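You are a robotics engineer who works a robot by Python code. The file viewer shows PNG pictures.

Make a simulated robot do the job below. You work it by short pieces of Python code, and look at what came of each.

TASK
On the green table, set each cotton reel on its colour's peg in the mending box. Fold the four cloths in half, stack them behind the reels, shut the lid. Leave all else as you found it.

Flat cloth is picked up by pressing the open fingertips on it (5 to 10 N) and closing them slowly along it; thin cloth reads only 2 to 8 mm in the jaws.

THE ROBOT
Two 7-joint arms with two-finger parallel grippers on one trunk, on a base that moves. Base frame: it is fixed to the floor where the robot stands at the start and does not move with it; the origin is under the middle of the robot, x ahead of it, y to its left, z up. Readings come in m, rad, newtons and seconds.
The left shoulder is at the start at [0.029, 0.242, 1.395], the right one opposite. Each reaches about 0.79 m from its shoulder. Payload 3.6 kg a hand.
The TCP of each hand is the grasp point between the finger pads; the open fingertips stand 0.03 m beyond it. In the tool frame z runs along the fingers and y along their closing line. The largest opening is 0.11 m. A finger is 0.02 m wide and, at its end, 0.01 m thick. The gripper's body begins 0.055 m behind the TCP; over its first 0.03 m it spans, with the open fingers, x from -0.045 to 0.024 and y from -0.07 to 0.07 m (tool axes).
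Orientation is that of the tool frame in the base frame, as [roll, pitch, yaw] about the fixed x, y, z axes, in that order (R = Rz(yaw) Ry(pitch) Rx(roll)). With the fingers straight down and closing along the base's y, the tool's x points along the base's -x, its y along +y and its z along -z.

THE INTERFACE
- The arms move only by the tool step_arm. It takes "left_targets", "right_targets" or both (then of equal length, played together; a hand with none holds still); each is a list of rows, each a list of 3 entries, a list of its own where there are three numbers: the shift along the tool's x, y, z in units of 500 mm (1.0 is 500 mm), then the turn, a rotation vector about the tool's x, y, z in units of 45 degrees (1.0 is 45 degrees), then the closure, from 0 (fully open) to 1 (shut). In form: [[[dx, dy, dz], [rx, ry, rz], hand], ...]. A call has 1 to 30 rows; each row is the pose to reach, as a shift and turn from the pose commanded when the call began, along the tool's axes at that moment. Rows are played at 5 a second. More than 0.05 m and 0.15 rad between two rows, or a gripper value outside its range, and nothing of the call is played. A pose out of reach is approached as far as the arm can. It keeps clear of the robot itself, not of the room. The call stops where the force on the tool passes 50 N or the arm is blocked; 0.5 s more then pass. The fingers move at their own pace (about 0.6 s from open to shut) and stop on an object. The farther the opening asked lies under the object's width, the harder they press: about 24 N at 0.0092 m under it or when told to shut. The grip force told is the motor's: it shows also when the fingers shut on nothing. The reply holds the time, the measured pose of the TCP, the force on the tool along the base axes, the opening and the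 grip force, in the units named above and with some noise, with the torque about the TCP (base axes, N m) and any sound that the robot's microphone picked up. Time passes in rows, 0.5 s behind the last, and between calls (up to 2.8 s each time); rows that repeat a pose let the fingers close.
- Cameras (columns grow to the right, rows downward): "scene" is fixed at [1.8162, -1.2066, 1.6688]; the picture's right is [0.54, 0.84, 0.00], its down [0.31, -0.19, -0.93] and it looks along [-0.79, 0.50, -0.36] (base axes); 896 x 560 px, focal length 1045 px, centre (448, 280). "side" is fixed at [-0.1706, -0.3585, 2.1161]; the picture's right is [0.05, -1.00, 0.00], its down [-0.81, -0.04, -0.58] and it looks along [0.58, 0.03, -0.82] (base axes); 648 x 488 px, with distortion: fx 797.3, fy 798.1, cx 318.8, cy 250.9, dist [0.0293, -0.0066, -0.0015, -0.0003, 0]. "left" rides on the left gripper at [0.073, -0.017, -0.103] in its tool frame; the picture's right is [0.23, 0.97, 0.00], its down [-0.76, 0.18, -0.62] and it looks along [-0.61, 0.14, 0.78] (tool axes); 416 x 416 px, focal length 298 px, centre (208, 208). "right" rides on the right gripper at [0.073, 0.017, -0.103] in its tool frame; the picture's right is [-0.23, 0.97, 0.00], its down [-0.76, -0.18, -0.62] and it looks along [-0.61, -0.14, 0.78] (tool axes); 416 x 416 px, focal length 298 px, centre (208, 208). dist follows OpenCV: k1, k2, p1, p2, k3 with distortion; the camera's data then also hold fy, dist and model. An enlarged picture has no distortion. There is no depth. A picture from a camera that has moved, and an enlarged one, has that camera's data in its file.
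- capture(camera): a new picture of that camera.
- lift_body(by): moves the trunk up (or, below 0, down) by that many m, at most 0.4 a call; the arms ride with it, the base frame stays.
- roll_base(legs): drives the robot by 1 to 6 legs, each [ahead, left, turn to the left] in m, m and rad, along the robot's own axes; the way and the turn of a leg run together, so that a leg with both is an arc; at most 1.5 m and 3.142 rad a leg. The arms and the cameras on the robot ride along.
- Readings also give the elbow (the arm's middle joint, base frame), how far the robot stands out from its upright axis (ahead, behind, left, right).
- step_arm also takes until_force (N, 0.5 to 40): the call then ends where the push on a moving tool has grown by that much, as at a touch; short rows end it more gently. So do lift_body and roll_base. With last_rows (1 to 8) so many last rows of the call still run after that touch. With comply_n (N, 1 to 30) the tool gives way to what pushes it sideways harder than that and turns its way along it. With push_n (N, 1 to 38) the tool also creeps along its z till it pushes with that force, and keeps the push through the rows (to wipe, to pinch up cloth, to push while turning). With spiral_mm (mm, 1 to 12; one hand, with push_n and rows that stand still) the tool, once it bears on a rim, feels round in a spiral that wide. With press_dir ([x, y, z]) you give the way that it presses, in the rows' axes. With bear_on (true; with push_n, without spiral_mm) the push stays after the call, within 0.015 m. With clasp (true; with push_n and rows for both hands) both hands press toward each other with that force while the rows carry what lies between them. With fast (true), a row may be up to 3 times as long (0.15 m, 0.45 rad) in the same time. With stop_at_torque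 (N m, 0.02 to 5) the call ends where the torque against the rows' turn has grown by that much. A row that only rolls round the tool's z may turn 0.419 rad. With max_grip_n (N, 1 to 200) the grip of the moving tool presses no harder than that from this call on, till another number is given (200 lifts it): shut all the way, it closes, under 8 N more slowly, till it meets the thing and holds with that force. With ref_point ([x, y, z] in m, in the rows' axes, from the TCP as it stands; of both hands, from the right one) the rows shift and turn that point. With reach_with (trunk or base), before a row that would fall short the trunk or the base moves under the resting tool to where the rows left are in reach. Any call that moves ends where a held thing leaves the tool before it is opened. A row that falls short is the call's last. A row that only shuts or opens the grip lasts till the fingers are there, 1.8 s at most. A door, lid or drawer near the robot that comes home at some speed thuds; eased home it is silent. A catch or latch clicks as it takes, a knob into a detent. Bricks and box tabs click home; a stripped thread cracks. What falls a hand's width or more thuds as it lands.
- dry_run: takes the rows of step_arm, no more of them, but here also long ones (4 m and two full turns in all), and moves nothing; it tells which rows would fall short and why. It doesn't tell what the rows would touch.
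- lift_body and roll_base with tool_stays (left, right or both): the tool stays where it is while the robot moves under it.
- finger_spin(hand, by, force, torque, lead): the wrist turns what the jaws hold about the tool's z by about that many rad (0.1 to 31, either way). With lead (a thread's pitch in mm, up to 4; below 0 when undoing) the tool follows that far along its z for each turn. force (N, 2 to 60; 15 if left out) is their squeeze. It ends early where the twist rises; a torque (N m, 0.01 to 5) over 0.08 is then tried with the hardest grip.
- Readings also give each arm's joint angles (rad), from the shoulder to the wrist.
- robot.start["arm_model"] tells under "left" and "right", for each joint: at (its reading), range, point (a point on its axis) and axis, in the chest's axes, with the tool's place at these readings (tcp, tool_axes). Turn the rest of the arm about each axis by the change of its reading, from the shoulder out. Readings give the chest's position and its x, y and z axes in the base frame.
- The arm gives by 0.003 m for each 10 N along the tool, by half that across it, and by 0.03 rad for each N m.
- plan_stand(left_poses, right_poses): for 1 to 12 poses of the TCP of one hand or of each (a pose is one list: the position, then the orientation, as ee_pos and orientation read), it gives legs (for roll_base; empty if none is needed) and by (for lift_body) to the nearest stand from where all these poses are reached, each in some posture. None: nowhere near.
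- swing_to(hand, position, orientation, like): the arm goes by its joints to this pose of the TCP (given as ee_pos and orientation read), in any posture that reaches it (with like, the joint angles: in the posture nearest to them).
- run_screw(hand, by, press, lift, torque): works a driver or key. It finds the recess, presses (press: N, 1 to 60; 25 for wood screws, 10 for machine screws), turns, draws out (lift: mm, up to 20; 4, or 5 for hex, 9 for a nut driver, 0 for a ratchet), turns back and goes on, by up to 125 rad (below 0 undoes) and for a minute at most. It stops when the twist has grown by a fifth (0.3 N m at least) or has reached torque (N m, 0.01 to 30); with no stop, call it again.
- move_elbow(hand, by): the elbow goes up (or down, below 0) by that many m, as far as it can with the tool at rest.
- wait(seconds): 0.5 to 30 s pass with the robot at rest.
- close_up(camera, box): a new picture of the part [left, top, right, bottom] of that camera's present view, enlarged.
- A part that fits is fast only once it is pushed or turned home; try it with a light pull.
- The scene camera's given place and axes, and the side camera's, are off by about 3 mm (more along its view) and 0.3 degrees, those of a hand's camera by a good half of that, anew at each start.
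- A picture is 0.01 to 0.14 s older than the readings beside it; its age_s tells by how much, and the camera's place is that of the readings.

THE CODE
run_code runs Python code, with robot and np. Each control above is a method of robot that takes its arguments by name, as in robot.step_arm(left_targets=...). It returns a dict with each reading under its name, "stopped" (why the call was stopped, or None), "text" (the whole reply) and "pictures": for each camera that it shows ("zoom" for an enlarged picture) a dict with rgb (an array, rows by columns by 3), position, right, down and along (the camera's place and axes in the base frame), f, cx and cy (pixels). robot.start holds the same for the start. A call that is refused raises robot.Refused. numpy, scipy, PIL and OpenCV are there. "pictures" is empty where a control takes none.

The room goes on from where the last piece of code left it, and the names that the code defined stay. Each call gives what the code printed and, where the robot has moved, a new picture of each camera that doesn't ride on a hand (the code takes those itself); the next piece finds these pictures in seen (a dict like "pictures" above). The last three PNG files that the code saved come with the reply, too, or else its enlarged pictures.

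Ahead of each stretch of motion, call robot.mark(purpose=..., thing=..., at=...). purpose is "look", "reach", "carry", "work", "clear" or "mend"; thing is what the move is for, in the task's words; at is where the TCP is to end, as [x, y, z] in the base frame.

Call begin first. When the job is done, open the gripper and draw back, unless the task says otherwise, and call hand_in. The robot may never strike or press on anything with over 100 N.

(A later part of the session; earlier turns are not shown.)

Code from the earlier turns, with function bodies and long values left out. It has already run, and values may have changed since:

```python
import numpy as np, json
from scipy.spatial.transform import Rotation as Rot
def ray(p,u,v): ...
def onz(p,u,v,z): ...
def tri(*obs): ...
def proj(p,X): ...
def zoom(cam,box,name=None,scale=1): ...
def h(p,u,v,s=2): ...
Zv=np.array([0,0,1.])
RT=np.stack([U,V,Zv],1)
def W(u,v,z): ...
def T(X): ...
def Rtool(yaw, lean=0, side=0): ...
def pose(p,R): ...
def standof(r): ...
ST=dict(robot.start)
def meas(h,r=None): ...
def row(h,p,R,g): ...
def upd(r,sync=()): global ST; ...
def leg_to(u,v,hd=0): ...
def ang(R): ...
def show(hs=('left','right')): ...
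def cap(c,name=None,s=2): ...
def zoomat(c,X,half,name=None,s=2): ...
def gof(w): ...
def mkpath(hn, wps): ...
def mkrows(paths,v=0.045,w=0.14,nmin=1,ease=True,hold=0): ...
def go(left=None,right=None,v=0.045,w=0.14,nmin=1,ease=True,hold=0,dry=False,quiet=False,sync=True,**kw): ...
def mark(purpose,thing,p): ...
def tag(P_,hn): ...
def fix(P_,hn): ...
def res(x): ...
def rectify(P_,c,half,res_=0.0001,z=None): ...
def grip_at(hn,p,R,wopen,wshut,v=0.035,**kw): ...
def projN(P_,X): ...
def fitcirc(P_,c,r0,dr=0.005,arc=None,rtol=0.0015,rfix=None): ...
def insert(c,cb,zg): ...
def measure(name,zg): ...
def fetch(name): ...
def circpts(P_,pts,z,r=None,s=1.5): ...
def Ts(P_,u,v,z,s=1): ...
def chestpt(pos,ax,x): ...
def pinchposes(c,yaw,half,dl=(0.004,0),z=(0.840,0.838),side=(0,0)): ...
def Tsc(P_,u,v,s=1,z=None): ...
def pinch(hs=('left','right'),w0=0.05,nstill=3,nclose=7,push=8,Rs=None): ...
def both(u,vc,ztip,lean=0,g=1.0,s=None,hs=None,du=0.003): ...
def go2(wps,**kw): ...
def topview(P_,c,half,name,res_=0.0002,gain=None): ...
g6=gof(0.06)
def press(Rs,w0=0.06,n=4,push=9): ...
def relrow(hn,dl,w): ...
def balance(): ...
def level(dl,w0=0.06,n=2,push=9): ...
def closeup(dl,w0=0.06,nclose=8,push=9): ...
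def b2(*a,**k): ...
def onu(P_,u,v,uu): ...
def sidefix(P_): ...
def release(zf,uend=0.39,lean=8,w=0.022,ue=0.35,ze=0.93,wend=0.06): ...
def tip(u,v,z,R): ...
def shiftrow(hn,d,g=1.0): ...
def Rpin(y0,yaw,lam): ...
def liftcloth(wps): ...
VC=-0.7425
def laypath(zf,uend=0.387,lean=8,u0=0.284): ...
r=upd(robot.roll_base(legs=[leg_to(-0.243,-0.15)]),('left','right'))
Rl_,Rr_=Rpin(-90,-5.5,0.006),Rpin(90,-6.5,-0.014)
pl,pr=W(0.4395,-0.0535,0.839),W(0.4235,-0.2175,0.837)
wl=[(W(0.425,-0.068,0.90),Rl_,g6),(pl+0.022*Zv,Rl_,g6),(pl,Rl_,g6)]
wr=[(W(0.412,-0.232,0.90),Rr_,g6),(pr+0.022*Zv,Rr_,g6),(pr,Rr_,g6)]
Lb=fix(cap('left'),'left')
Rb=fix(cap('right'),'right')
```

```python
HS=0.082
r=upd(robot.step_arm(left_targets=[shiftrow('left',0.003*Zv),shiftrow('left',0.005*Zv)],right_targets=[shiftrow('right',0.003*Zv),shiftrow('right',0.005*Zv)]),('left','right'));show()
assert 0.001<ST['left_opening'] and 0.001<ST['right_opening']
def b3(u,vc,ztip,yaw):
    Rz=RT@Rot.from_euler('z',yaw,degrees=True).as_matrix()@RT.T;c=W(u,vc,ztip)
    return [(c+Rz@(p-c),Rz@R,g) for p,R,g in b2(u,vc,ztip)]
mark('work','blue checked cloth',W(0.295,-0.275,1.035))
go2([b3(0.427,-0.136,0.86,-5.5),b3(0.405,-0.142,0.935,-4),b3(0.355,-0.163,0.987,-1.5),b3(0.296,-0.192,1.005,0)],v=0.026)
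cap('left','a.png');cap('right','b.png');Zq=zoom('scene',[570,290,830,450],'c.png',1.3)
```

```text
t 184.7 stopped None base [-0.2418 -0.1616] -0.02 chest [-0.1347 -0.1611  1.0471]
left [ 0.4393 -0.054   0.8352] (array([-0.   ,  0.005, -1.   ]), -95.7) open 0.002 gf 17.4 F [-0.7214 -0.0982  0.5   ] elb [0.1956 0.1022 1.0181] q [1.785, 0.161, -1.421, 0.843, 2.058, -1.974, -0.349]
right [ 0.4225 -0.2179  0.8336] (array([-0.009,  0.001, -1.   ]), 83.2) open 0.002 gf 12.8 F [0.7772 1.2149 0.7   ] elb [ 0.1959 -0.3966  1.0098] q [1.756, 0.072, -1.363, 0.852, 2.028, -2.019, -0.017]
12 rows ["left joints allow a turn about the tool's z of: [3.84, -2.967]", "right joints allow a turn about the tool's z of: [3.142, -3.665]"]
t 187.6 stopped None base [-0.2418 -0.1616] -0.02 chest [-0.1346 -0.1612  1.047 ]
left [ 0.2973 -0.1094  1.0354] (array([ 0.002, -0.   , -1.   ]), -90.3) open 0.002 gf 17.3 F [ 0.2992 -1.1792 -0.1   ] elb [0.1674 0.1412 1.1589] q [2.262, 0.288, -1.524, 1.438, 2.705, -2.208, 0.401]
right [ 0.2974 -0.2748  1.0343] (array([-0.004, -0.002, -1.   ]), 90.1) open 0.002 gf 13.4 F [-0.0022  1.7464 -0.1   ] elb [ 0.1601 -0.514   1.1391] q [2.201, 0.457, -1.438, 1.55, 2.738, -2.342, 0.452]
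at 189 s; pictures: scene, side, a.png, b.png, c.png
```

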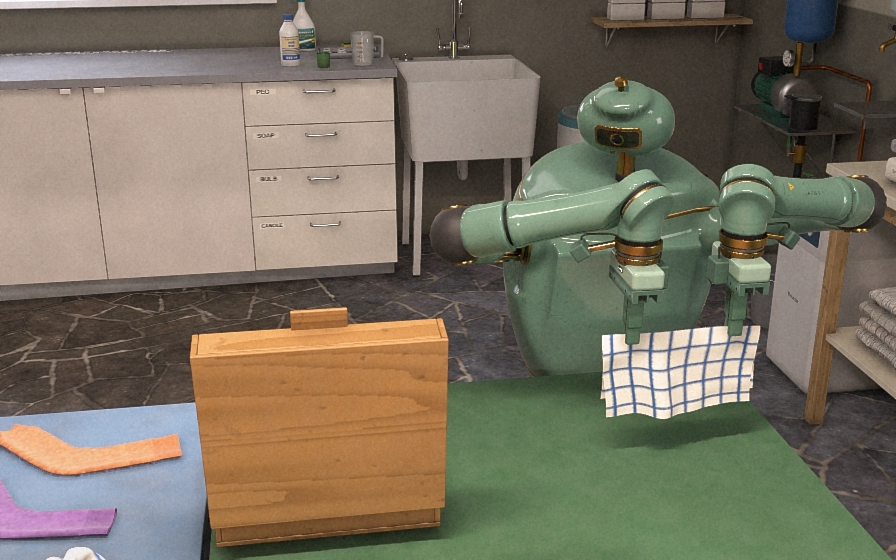

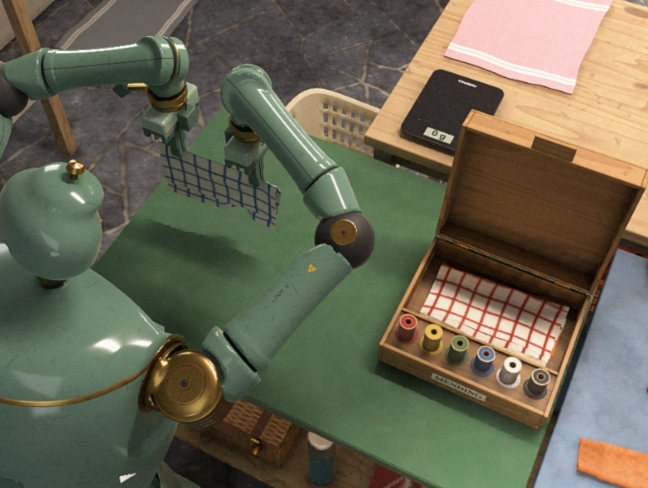

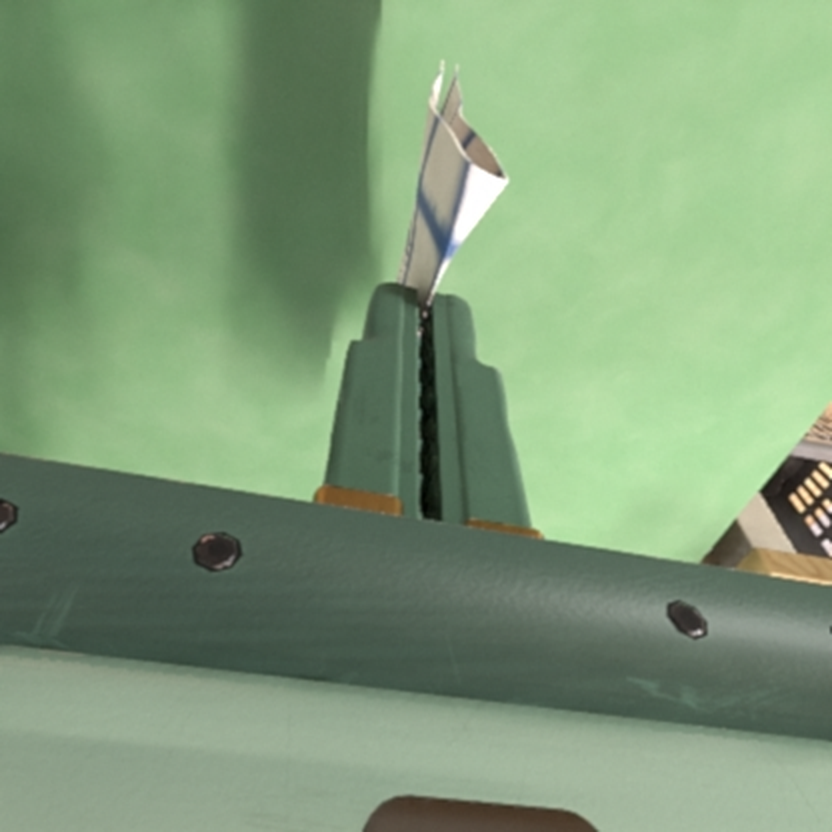

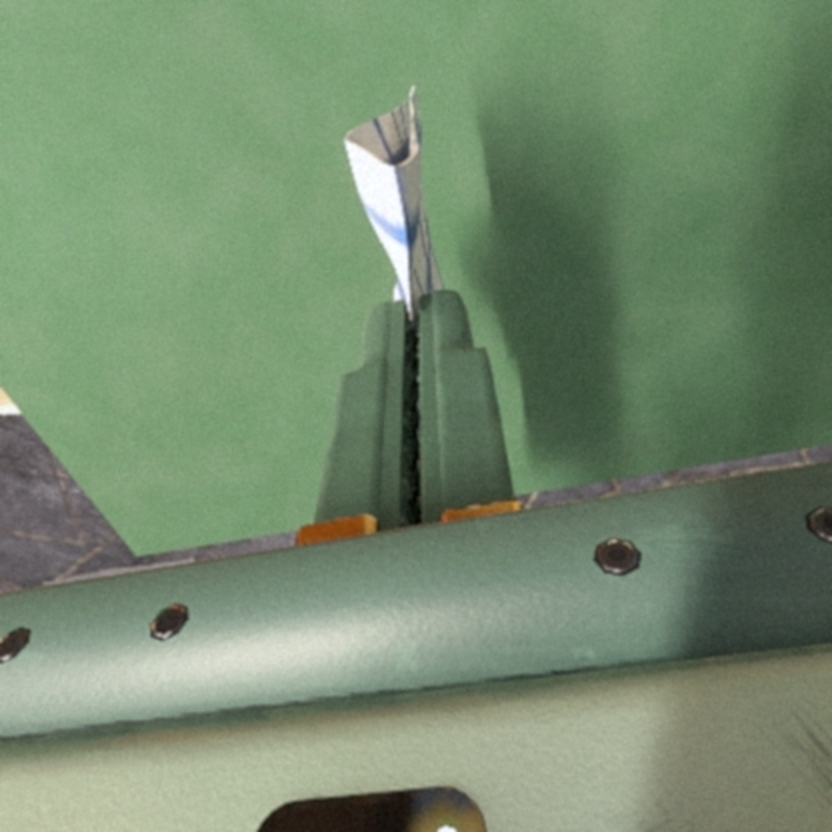

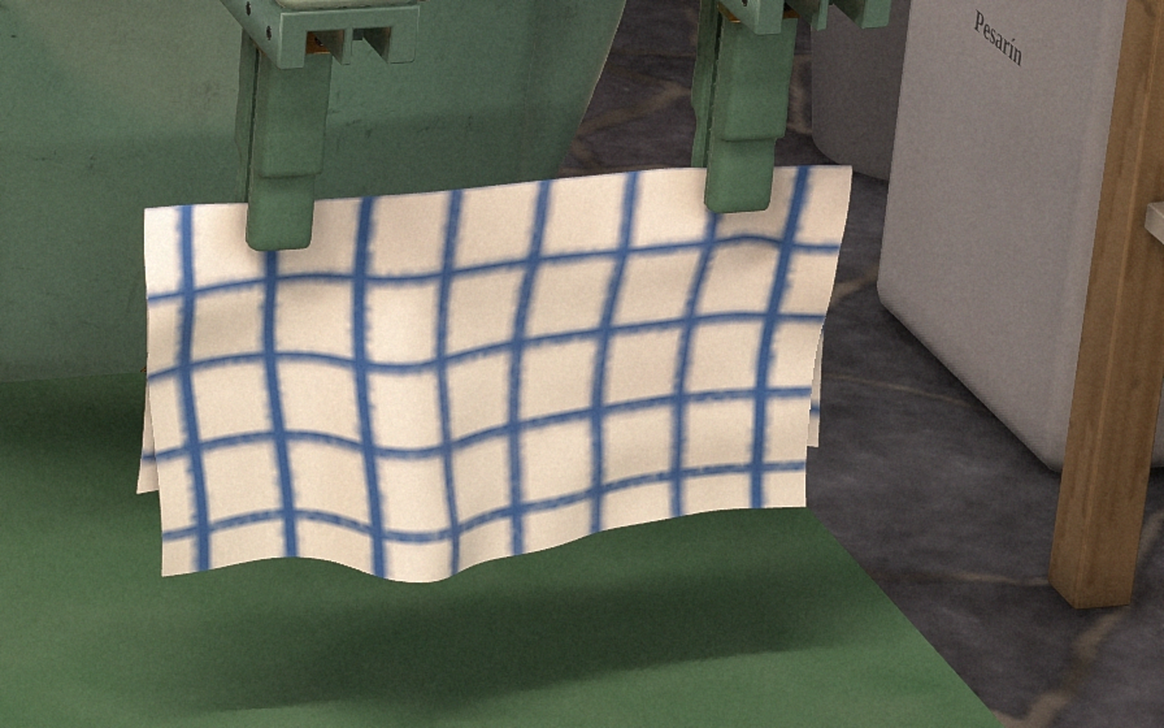

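```python
mark('carry','blue checked cloth',W(0.393,-0.823,0.883))
r=upd(robot.roll_base(legs=[leg_to(-0.253,-0.722)]),('left','right'));print(r['text'].split('chest axes')[1]);show()
Lb=fix(cap('left','a.png'),'left');Rb=fix(cap('right','b.png'),'right');Zs=sidefix(zoom('side',[400,235,600,385],'c.png',1.8))
```

```text
: [[0.8697, -0.3919, -0.3001], [0.4108, 0.9117, -0.0003], [0.2737, -0.123, 0.9539]]
t 192.6 stopped None base [-0.2533 -0.7271] -0.94 chest [-0.1476 -0.7268  1.047 ]
left [ 0.285  -0.6792  1.0352] (array([ 0.002, -0.   , -1.   ]), -90.9) open 0.002 gf 17.7 F [-0.1765 -0.8419 -0.3   ] elb [ 0.1573 -0.4278  1.1592] q [2.262, 0.288, -1.524, 1.438, 2.705, -2.21, 0.4]
right [ 0.2828 -0.8443  1.0337] (array([-0.005, -0.002, -1.   ]), 89.5) open 0.002 gf 13.1 F [ 0.0671  1.34   -0.1   ] elb [ 0.1433 -1.0828  1.139 ] q [2.201, 0.456, -1.44, 1.55, 2.74, -2.342, 0.452]
at 193 s; pictures: scene, side, a.png, b.png, c.png
```

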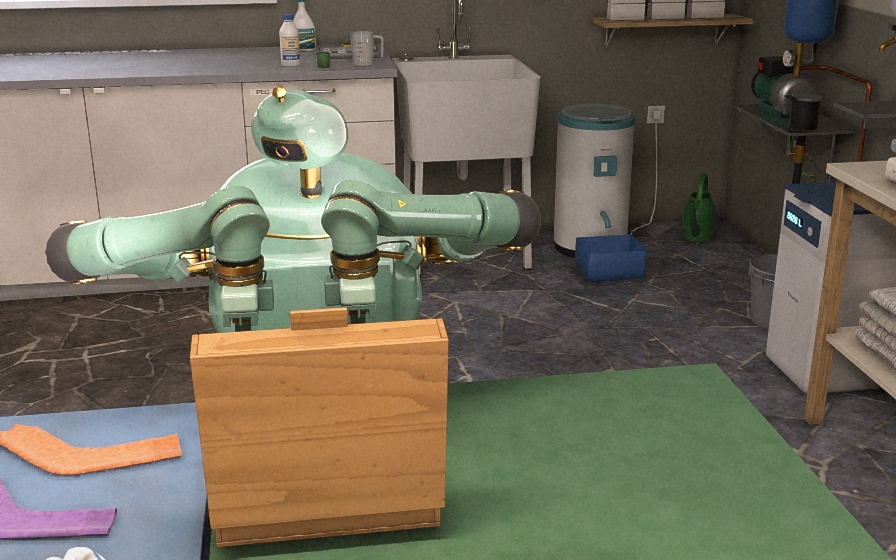

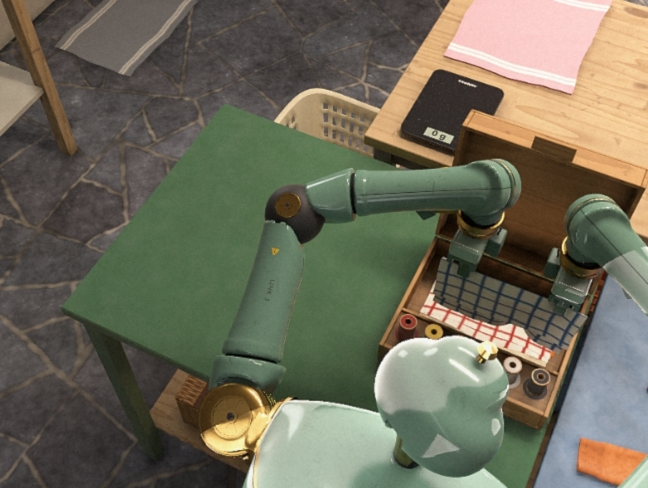

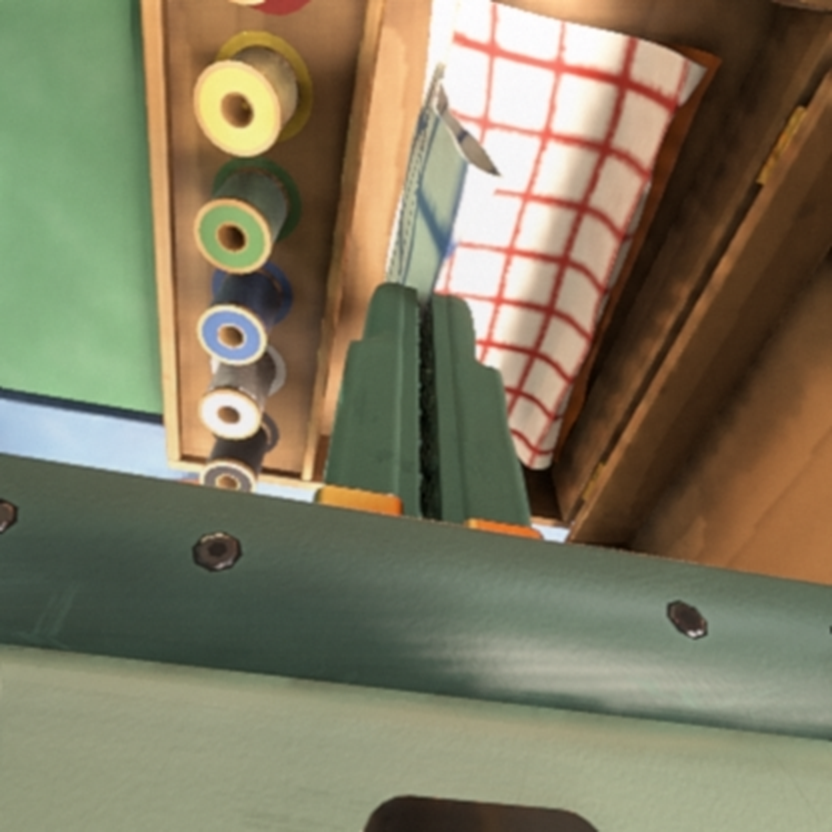

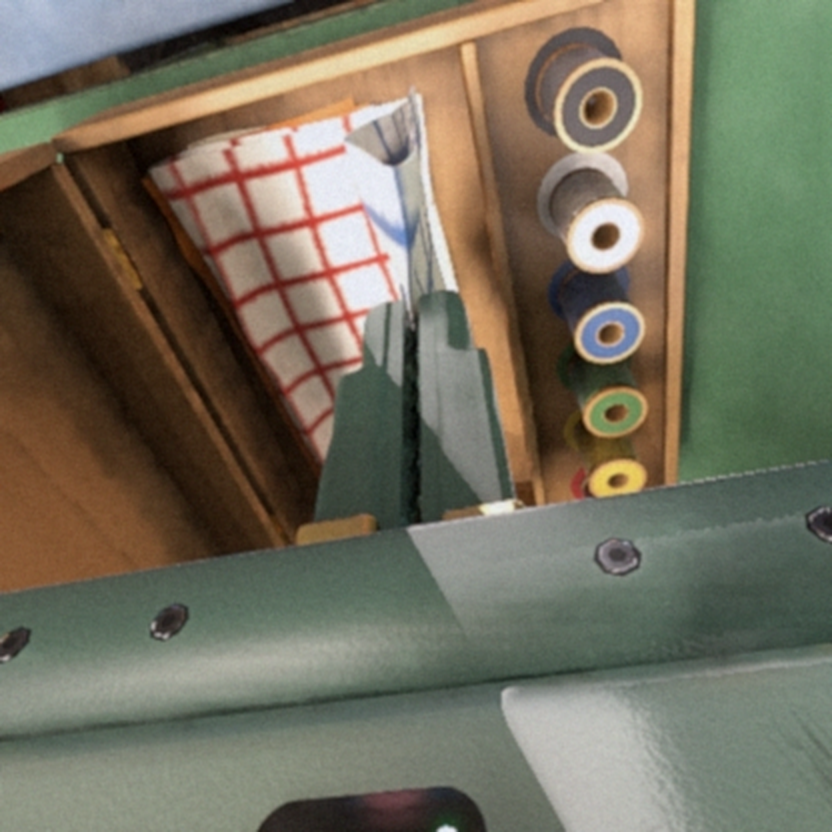

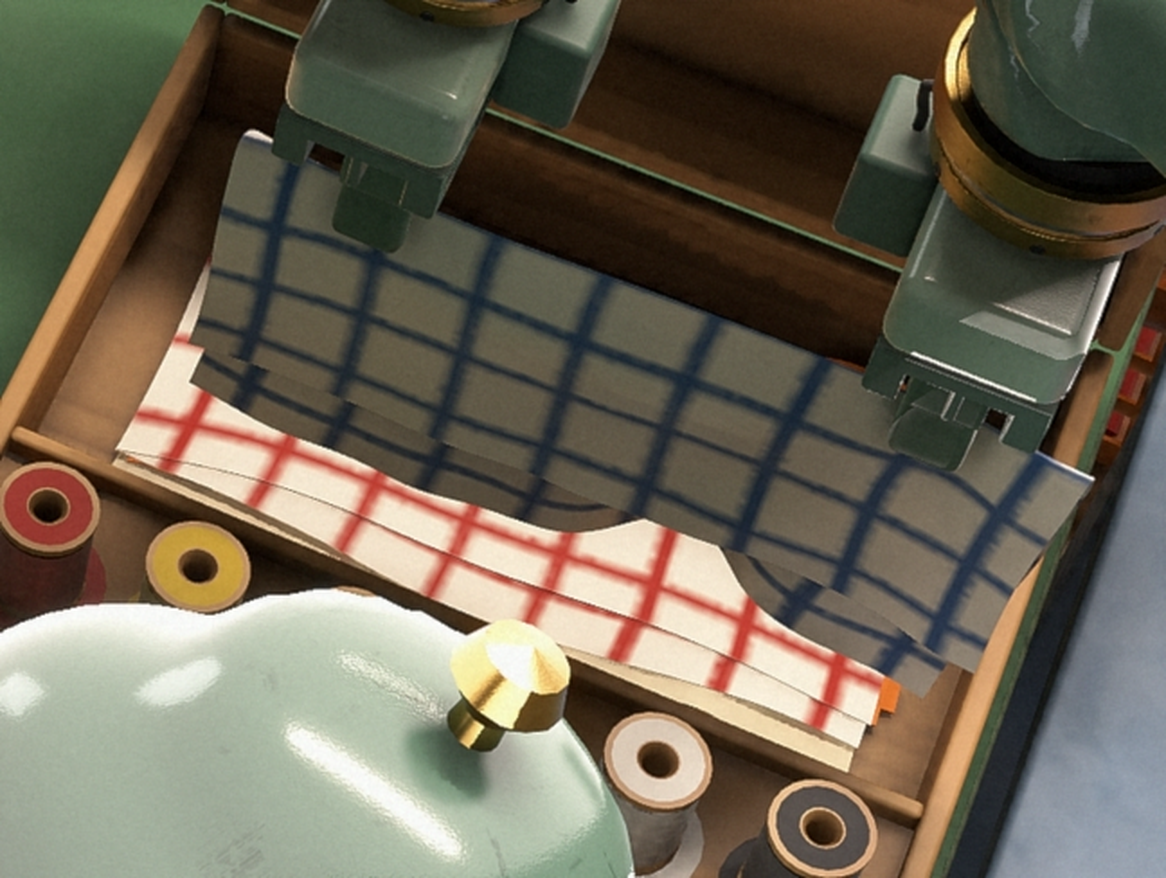

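```python
print(HS,VC)
show()
zoom('side',[400,200,620,400],'c.png',1.8)
zoom('scene',[170,290,470,560],'d.png')
```

```text
0.082 -0.7425
t 192.6 stopped None base [-0.2533 -0.7271] -0.94 chest [-0.1476 -0.7268  1.047 ]
left [ 0.285  -0.6792  1.0352] (array([ 0.002, -0.   , -1.   ]), -90.9) open 0.002 gf 17.7 F [-0.1765 -0.8419 -0.3   ] elb [ 0.1573 -0.4278  1.1592] q [2.262, 0.288, -1.524, 1.438, 2.705, -2.21, 0.4]
right [ 0.2828 -0.8443  1.0337] (array([-0.005, -0.002, -1.   ]), 89.5) open 0.002 gf 13.1 F [ 0.0671  1.34   -0.1   ] elb [ 0.1433 -1.0828  1.139 ] q [2.201, 0.456, -1.44, 1.55, 2.74, -2.342, 0.452]
at 193 s; pictures: c.png, d.png
```

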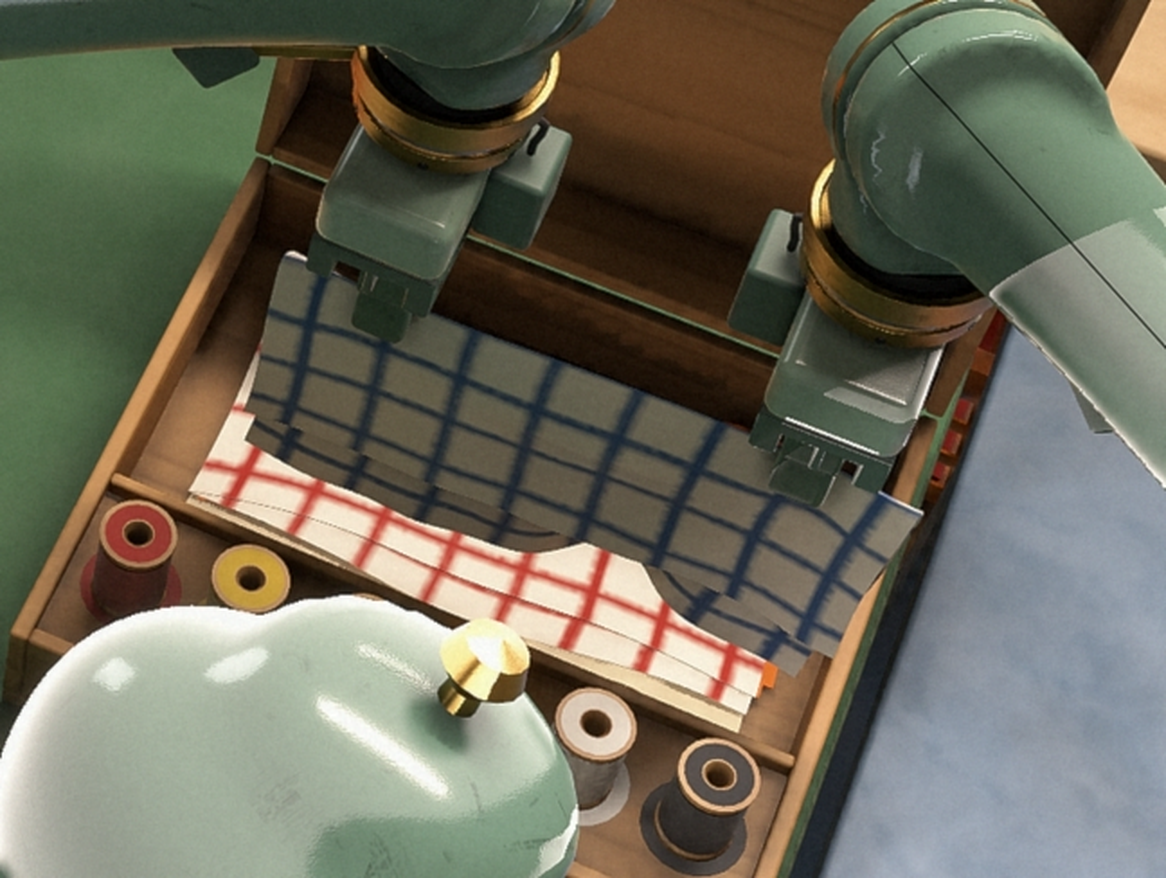

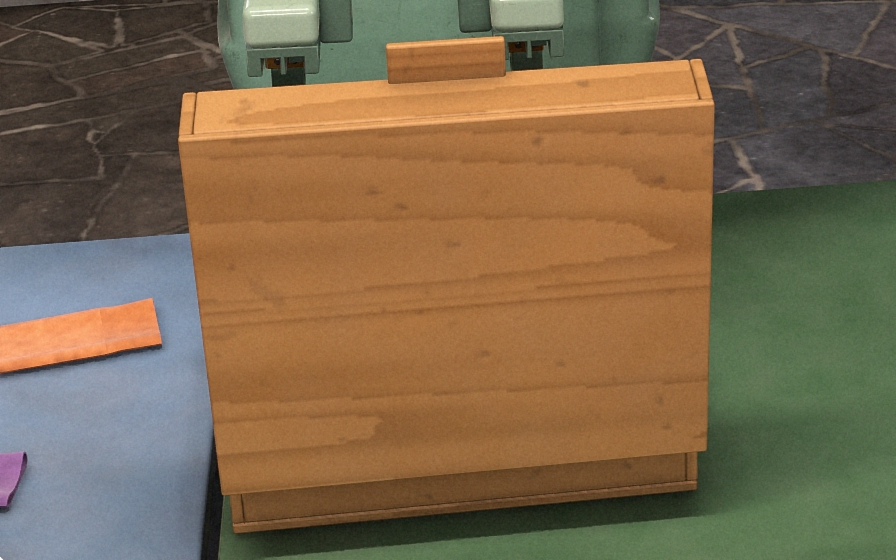

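```python
HS=0.0805;VC=-0.7425
zf=0.82;u0=0.284
wps=[b2(u0+0.001,VC+0.001,zf+0.170,0),b2(u0-0.001,VC,zf+0.146,0),b2(u0+0.004,VC,zf+0.125,0),b2(u0+0.016,VC,zf+0.101,0),b2(0.331,VC,zf+0.069,-3.2),b2(0.365,VC,0.865,-6.4),b2(0.389,VC,0.853,-8)]
mark('carry','blue checked cloth',wps[-1][0][0])
r=go2(wps,v=0.015)
zoom('side',[400,235,600,385],'c.png',1.8)
cap('left','l.png');cap('right','r.png')
```

```text
16 rows ["left joints allow a turn about the tool's z of: [3.316, -3.316]", "right joints allow a turn about the tool's z of: [3.316, -3.316]"]
t 197.4 stopped None base [-0.2534 -0.7271] -0.94 chest [-0.1476 -0.7271  1.0469]
left [ 0.3943 -0.6622  0.8845] (array([-0.141,  0.002, -0.99 ]), -90.2) open 0.002 gf 17.2 F [ 0.1541  0.3953 -0.1   ] elb [ 0.1864 -0.4937  1.052 ] q [1.901, 0.075, -1.487, 0.792, 2.391, -2.189, -0.066]
right [ 0.3932 -0.8235  0.8838] (array([-0.139,  0.   , -0.99 ]), 89.9) open 0.002 gf 13.1 F [-0.0402  0.0916 -0.2   ] elb [ 0.181  -0.9844  1.036 ] q [1.836, 0.131, -1.339, 0.855, 2.323, -2.299, -0.016]
at 198 s; pictures: scene, side, c.png, l.png, r.png
```

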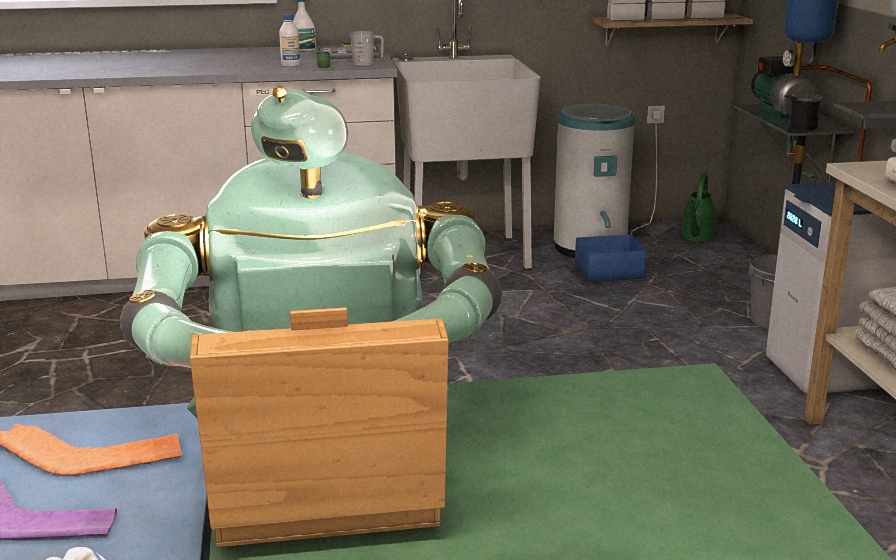

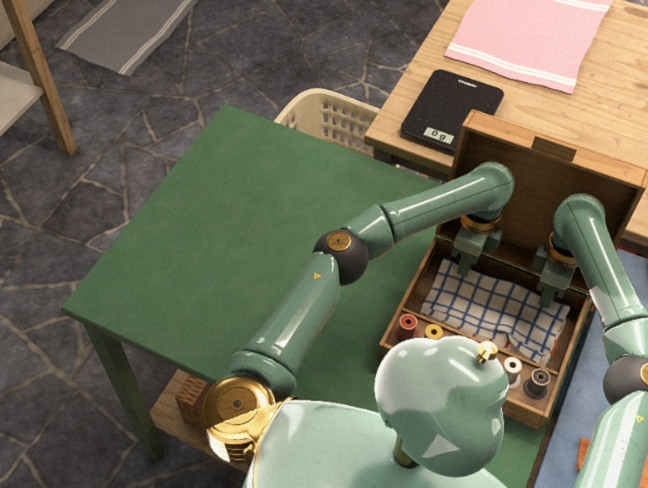

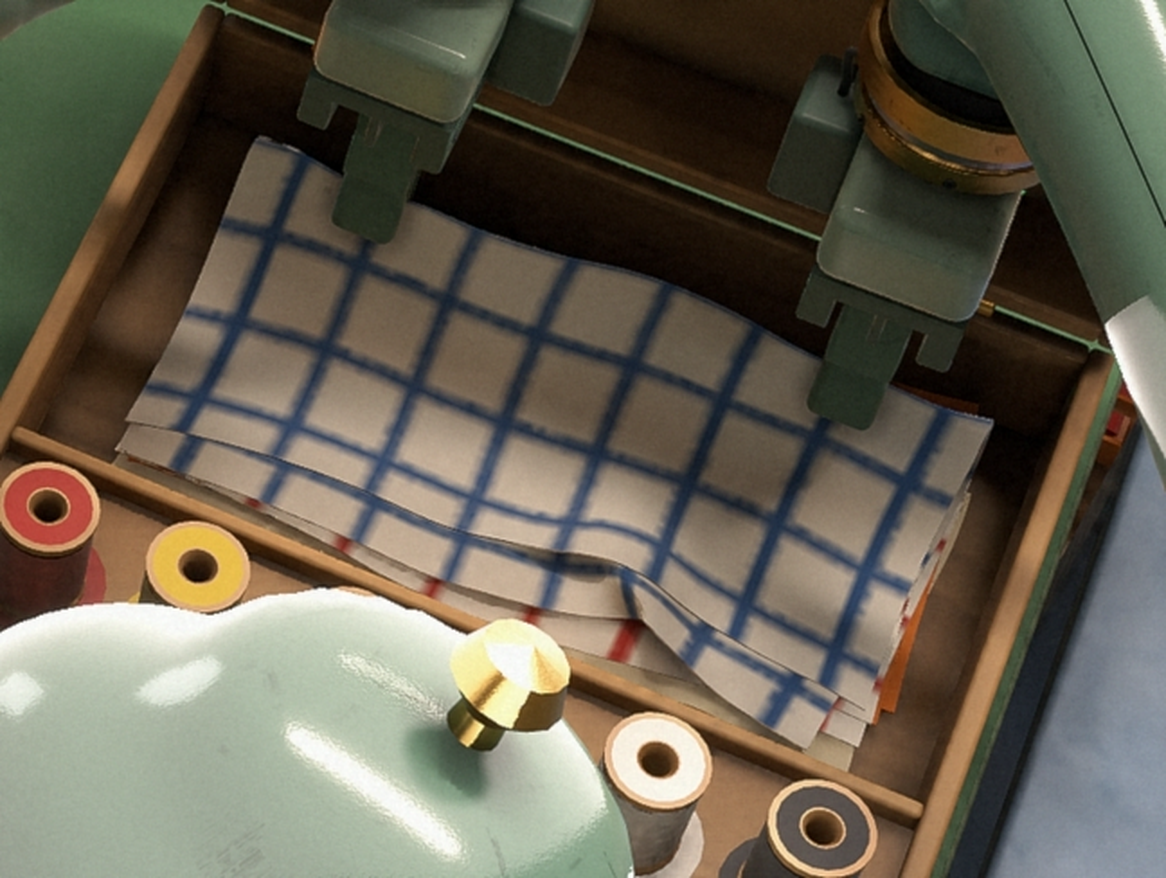

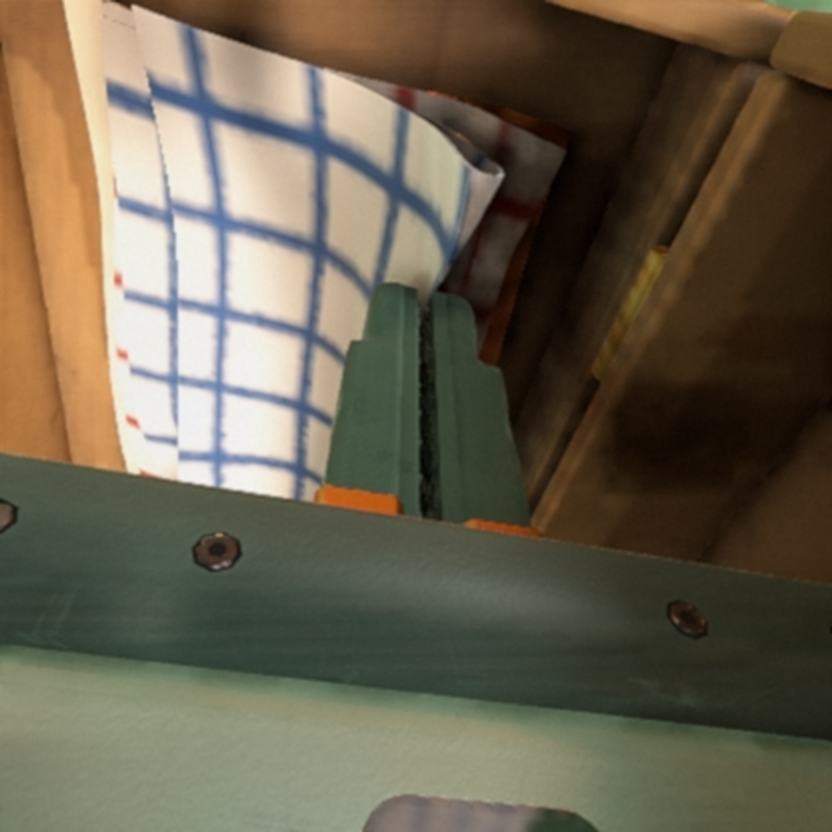

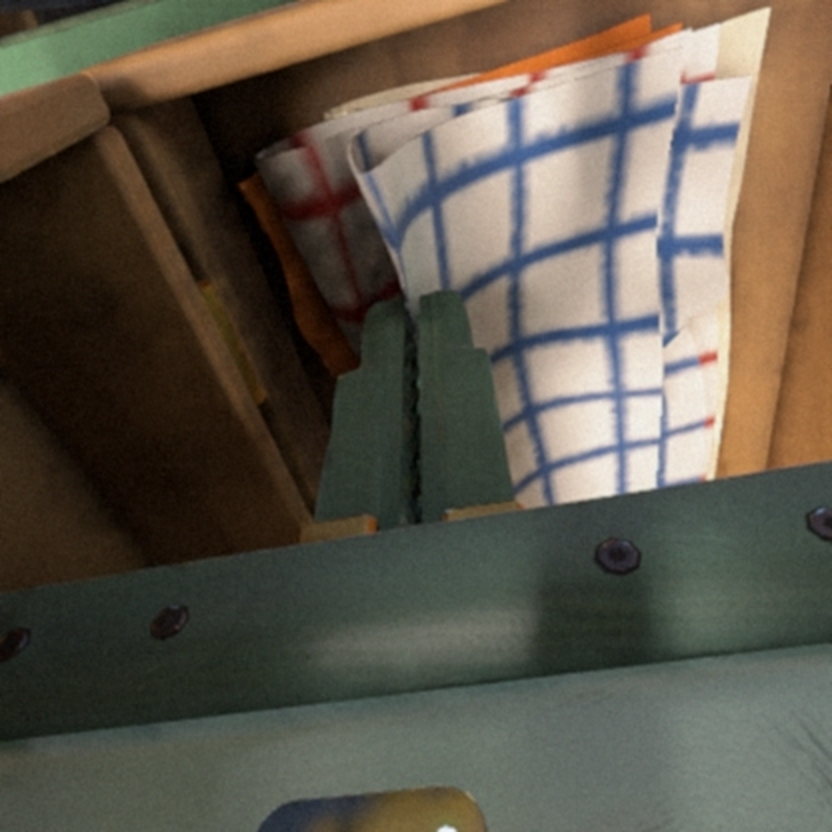

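```python
mark('clear','blue checked cloth',W(0.36,VC,0.96))
release(0.832,uend=0.389,ze=0.93,wend=0.022,ue=0.36)
zoom('side',[400,235,600,385],'c.png',1.8)
PL=cap('left','l.png');PR=cap('right','r.png')
```

```text
["left joints allow a turn about the tool's z of: [3.665, -3.316]", "right joints allow a turn about the tool's z of: [3.316, -3.491]"]
t 199.5 stopped None base [-0.2533 -0.7271] -0.94 chest [-0.1475 -0.7272  1.0469]
left [ 0.36   -0.6622  0.9605] (array([ 0.004, -0.004, -1.   ]), -89.9) open 0.022 gf 0.0 F [0. 0. 0.] elb [ 0.1785 -0.4415  1.0971] q [2.046, 0.244, -1.482, 1.204, 2.438, -2.169, 0.178]
right [ 0.3596 -0.8227  0.9603] (array([-0.002,  0.   , -1.   ]), 89.9) open 0.022 gf 0.2 F [ 0.1027  0.2635 -0.2   ] elb [ 0.1736 -1.0323  1.078 ] q [1.976, 0.284, -1.361, 1.23, 2.429, -2.306, 0.225]
at 200 s; pictures: scene, side, c.png, l.png, r.png
```

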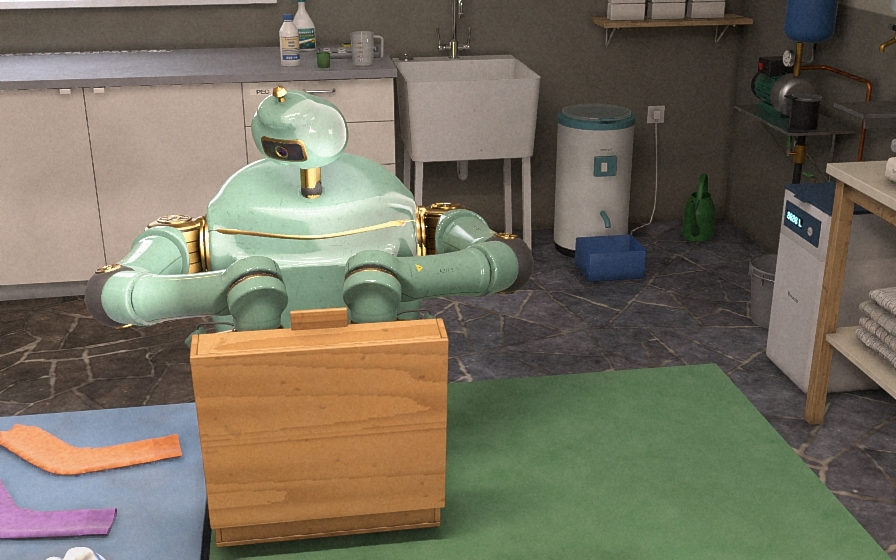

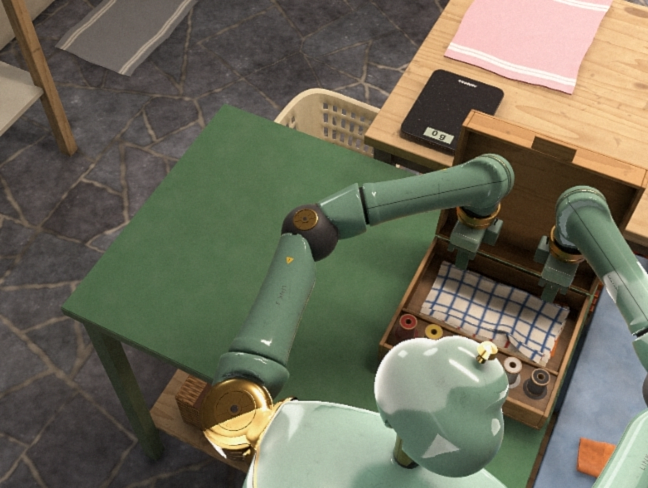

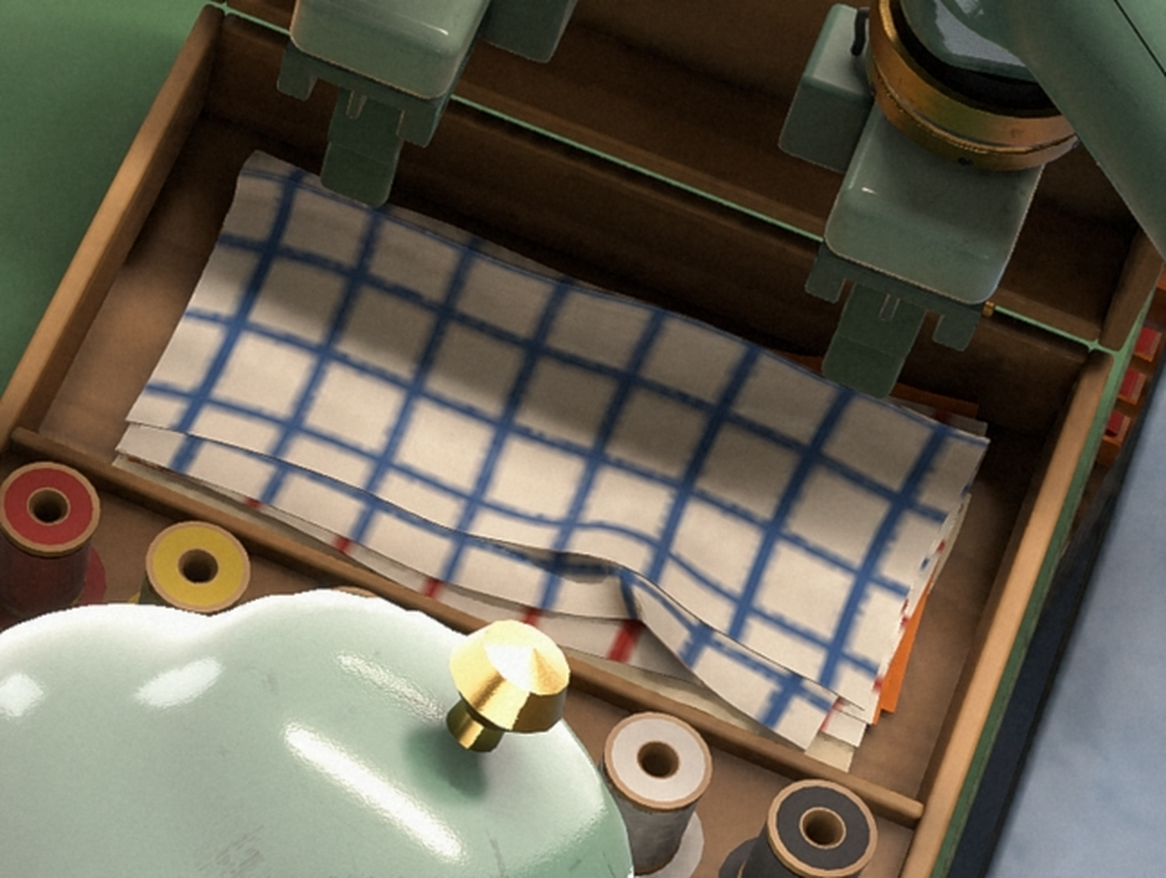

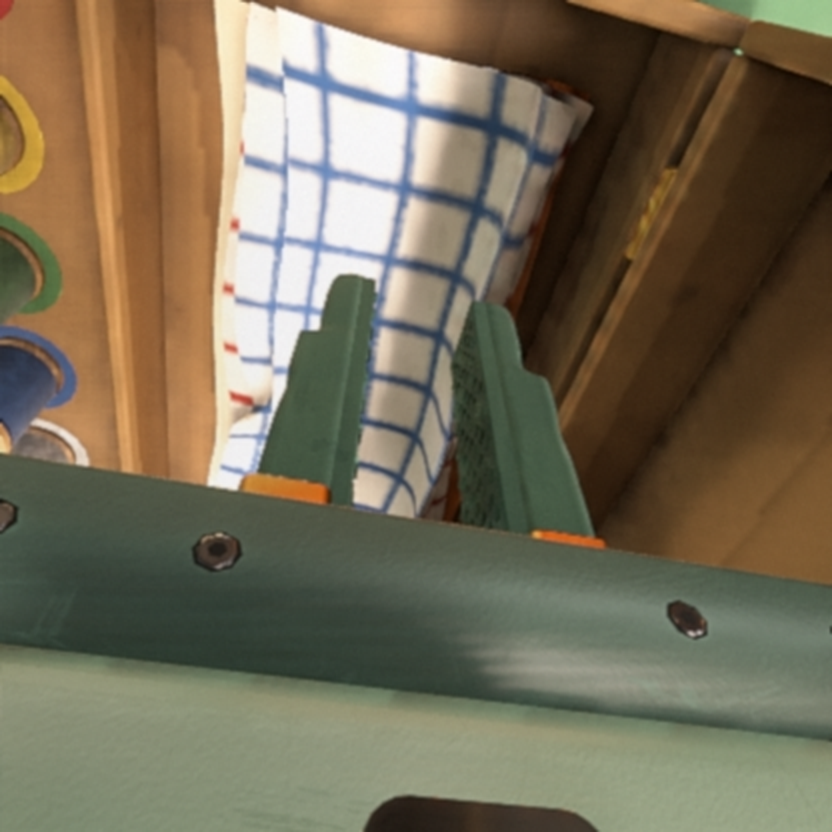

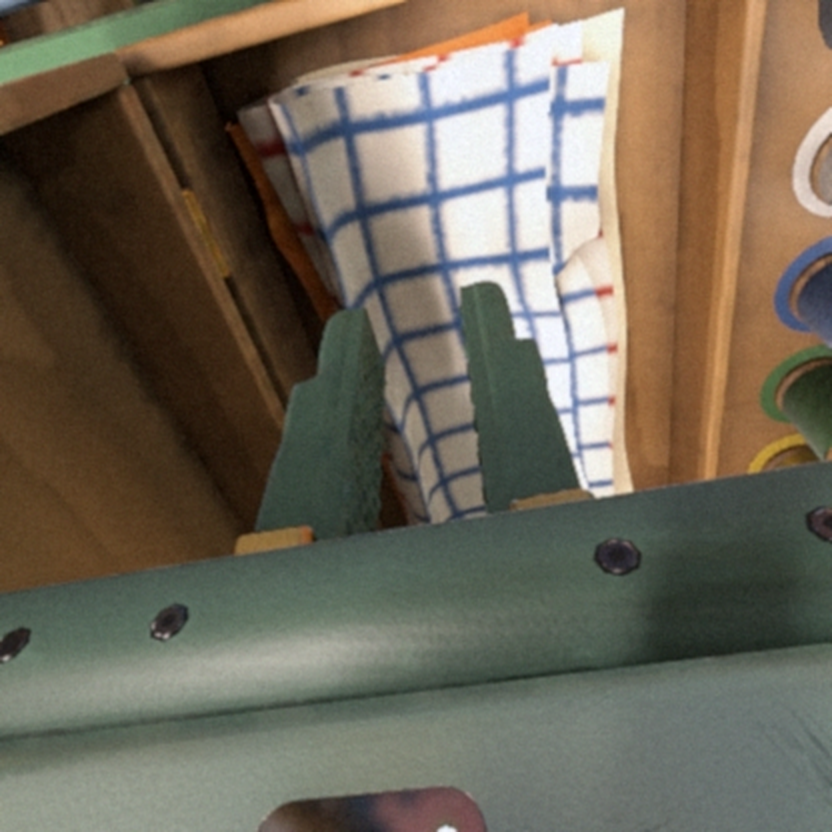

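```python
ZS=zoom('side',[485,310,565,375],'c.png',1.5)
ZR=zoom('right',[200,0,360,180],'r.png',1.3)
ZL=zoom('left',[80,0,320,260],'l.png',1.3)
for P in (ZS,ZR,ZL): print(P['rgb'].shape)
```

```text
(488, 648, 3)
(416, 416, 3)
(416, 416, 3)
at 200 s; pictures: c.png, r.png, l.png
```

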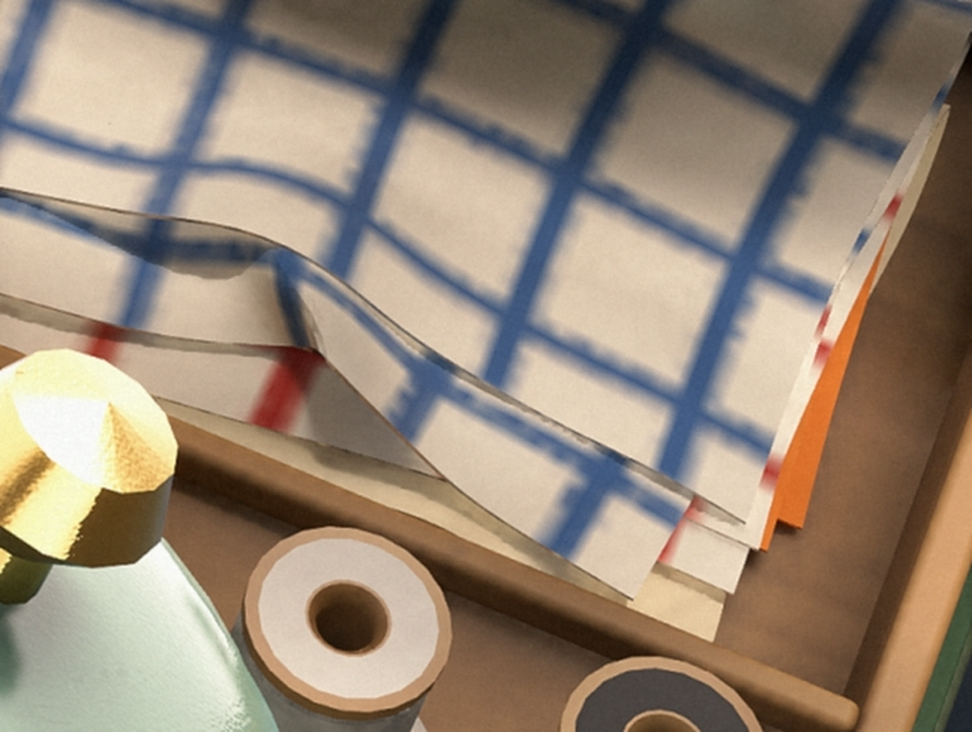

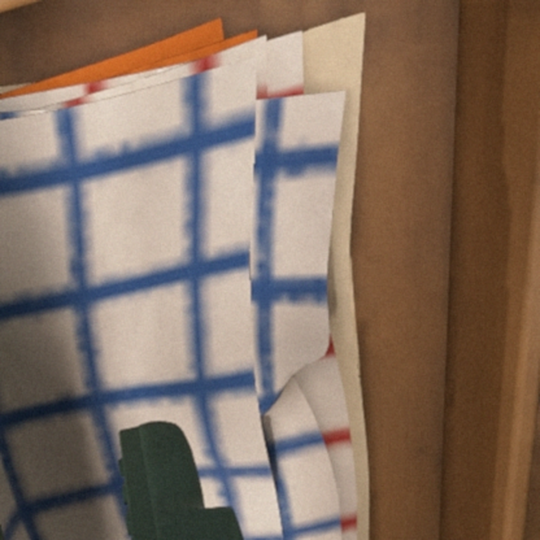

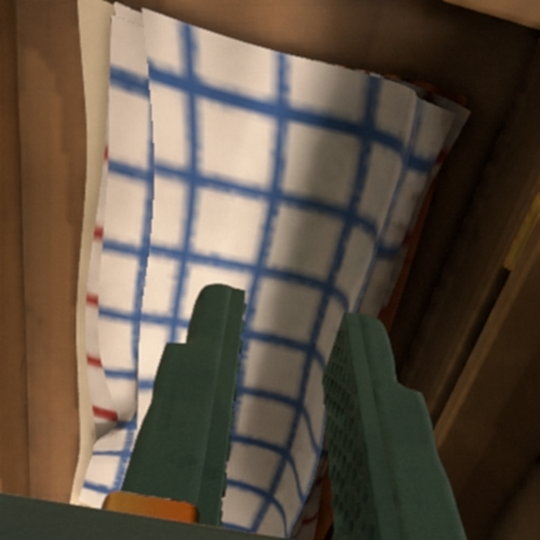

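```python
S_=sidefix(ZS);R_=fix(ZR,'right');L_=fix(ZL,'left')
def tt(*o):
    X,e=tri(*o);return np.round(T(X),4),np.round(e,4)
print('bottom R corner',tt((S_,630/1.5,600/1.5),(R_,345/1.3,92/1.3)))
print('top R corner',tt((S_,744/1.5,524/1.5),(R_,256/1.3,51/1.3)))
print('cream corner',tt((S_,714/1.5,640/1.5),(R_,365/1.3,13/1.3)))
print('red bottom corner',tt((S_,735/1.5,592/1.5),(R_,303/1.3,31/1.3)))
print('ruck peak',tt((S_,280/1.5,255/1.5),(R_,268/1.3,410/1.3)))
print('ruck peak L',tt((S_,280/1.5,255/1.5),(L_,133/1.3,420/1.3)))
for nm,a,b in(('topL',142,8),('botL',112,15)): print(nm,T(onz(L_,a/1.3,b/1.3,0.822)))
Z2=zoom('side',[400,235,600,385],'c.png',1.8);S2=sidefix(Z2)
print('crest L',tt((S2,287/1.8,186/1.8),(L_,413/1.3,148/1.3)))
PRf=fix(PR,'right')
print('crest R',tt((S2,938/1.8,440/1.8),(PRf,300/2,143/2)))
print('crest R2',tt((S2,843/1.8,392/1.8),(PRf,330/2,228/2)))
```

```text
bottom R corner (array([ 0.2836, -0.8507,  0.8197]), array([0.0004, 0.0004]))
top R corner (array([ 0.3038, -0.8635,  0.8214]), array([0.0002, 0.0002]))
cream corner (array([ 0.28  , -0.8654,  0.8239]), array([0.0002, 0.0002]))
red bottom corner (array([ 0.2925, -0.8653,  0.8197]), array([0.0005, 0.0005]))
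ruck peak (array([ 0.3102, -0.7802,  0.8334]), array([0.0001, 0.0001]))
ruck peak L (array([ 0.3112, -0.7799,  0.8307]), array([0.0006, 0.0006]))
topL [ 0.2997 -0.6179  0.822 ]
botL [ 0.2904 -0.622   0.822 ]
crest L (array([ 0.3942, -0.6338,  0.8413]), array([0.0001, 0.0001]))
crest R (array([ 0.3951, -0.8543,  0.8421]), array([0., 0.]))
crest R2 (array([ 0.3947, -0.823 ,  0.8461]), array([0.0017, 0.0017]))
at 200 s; pictures: c.png
```

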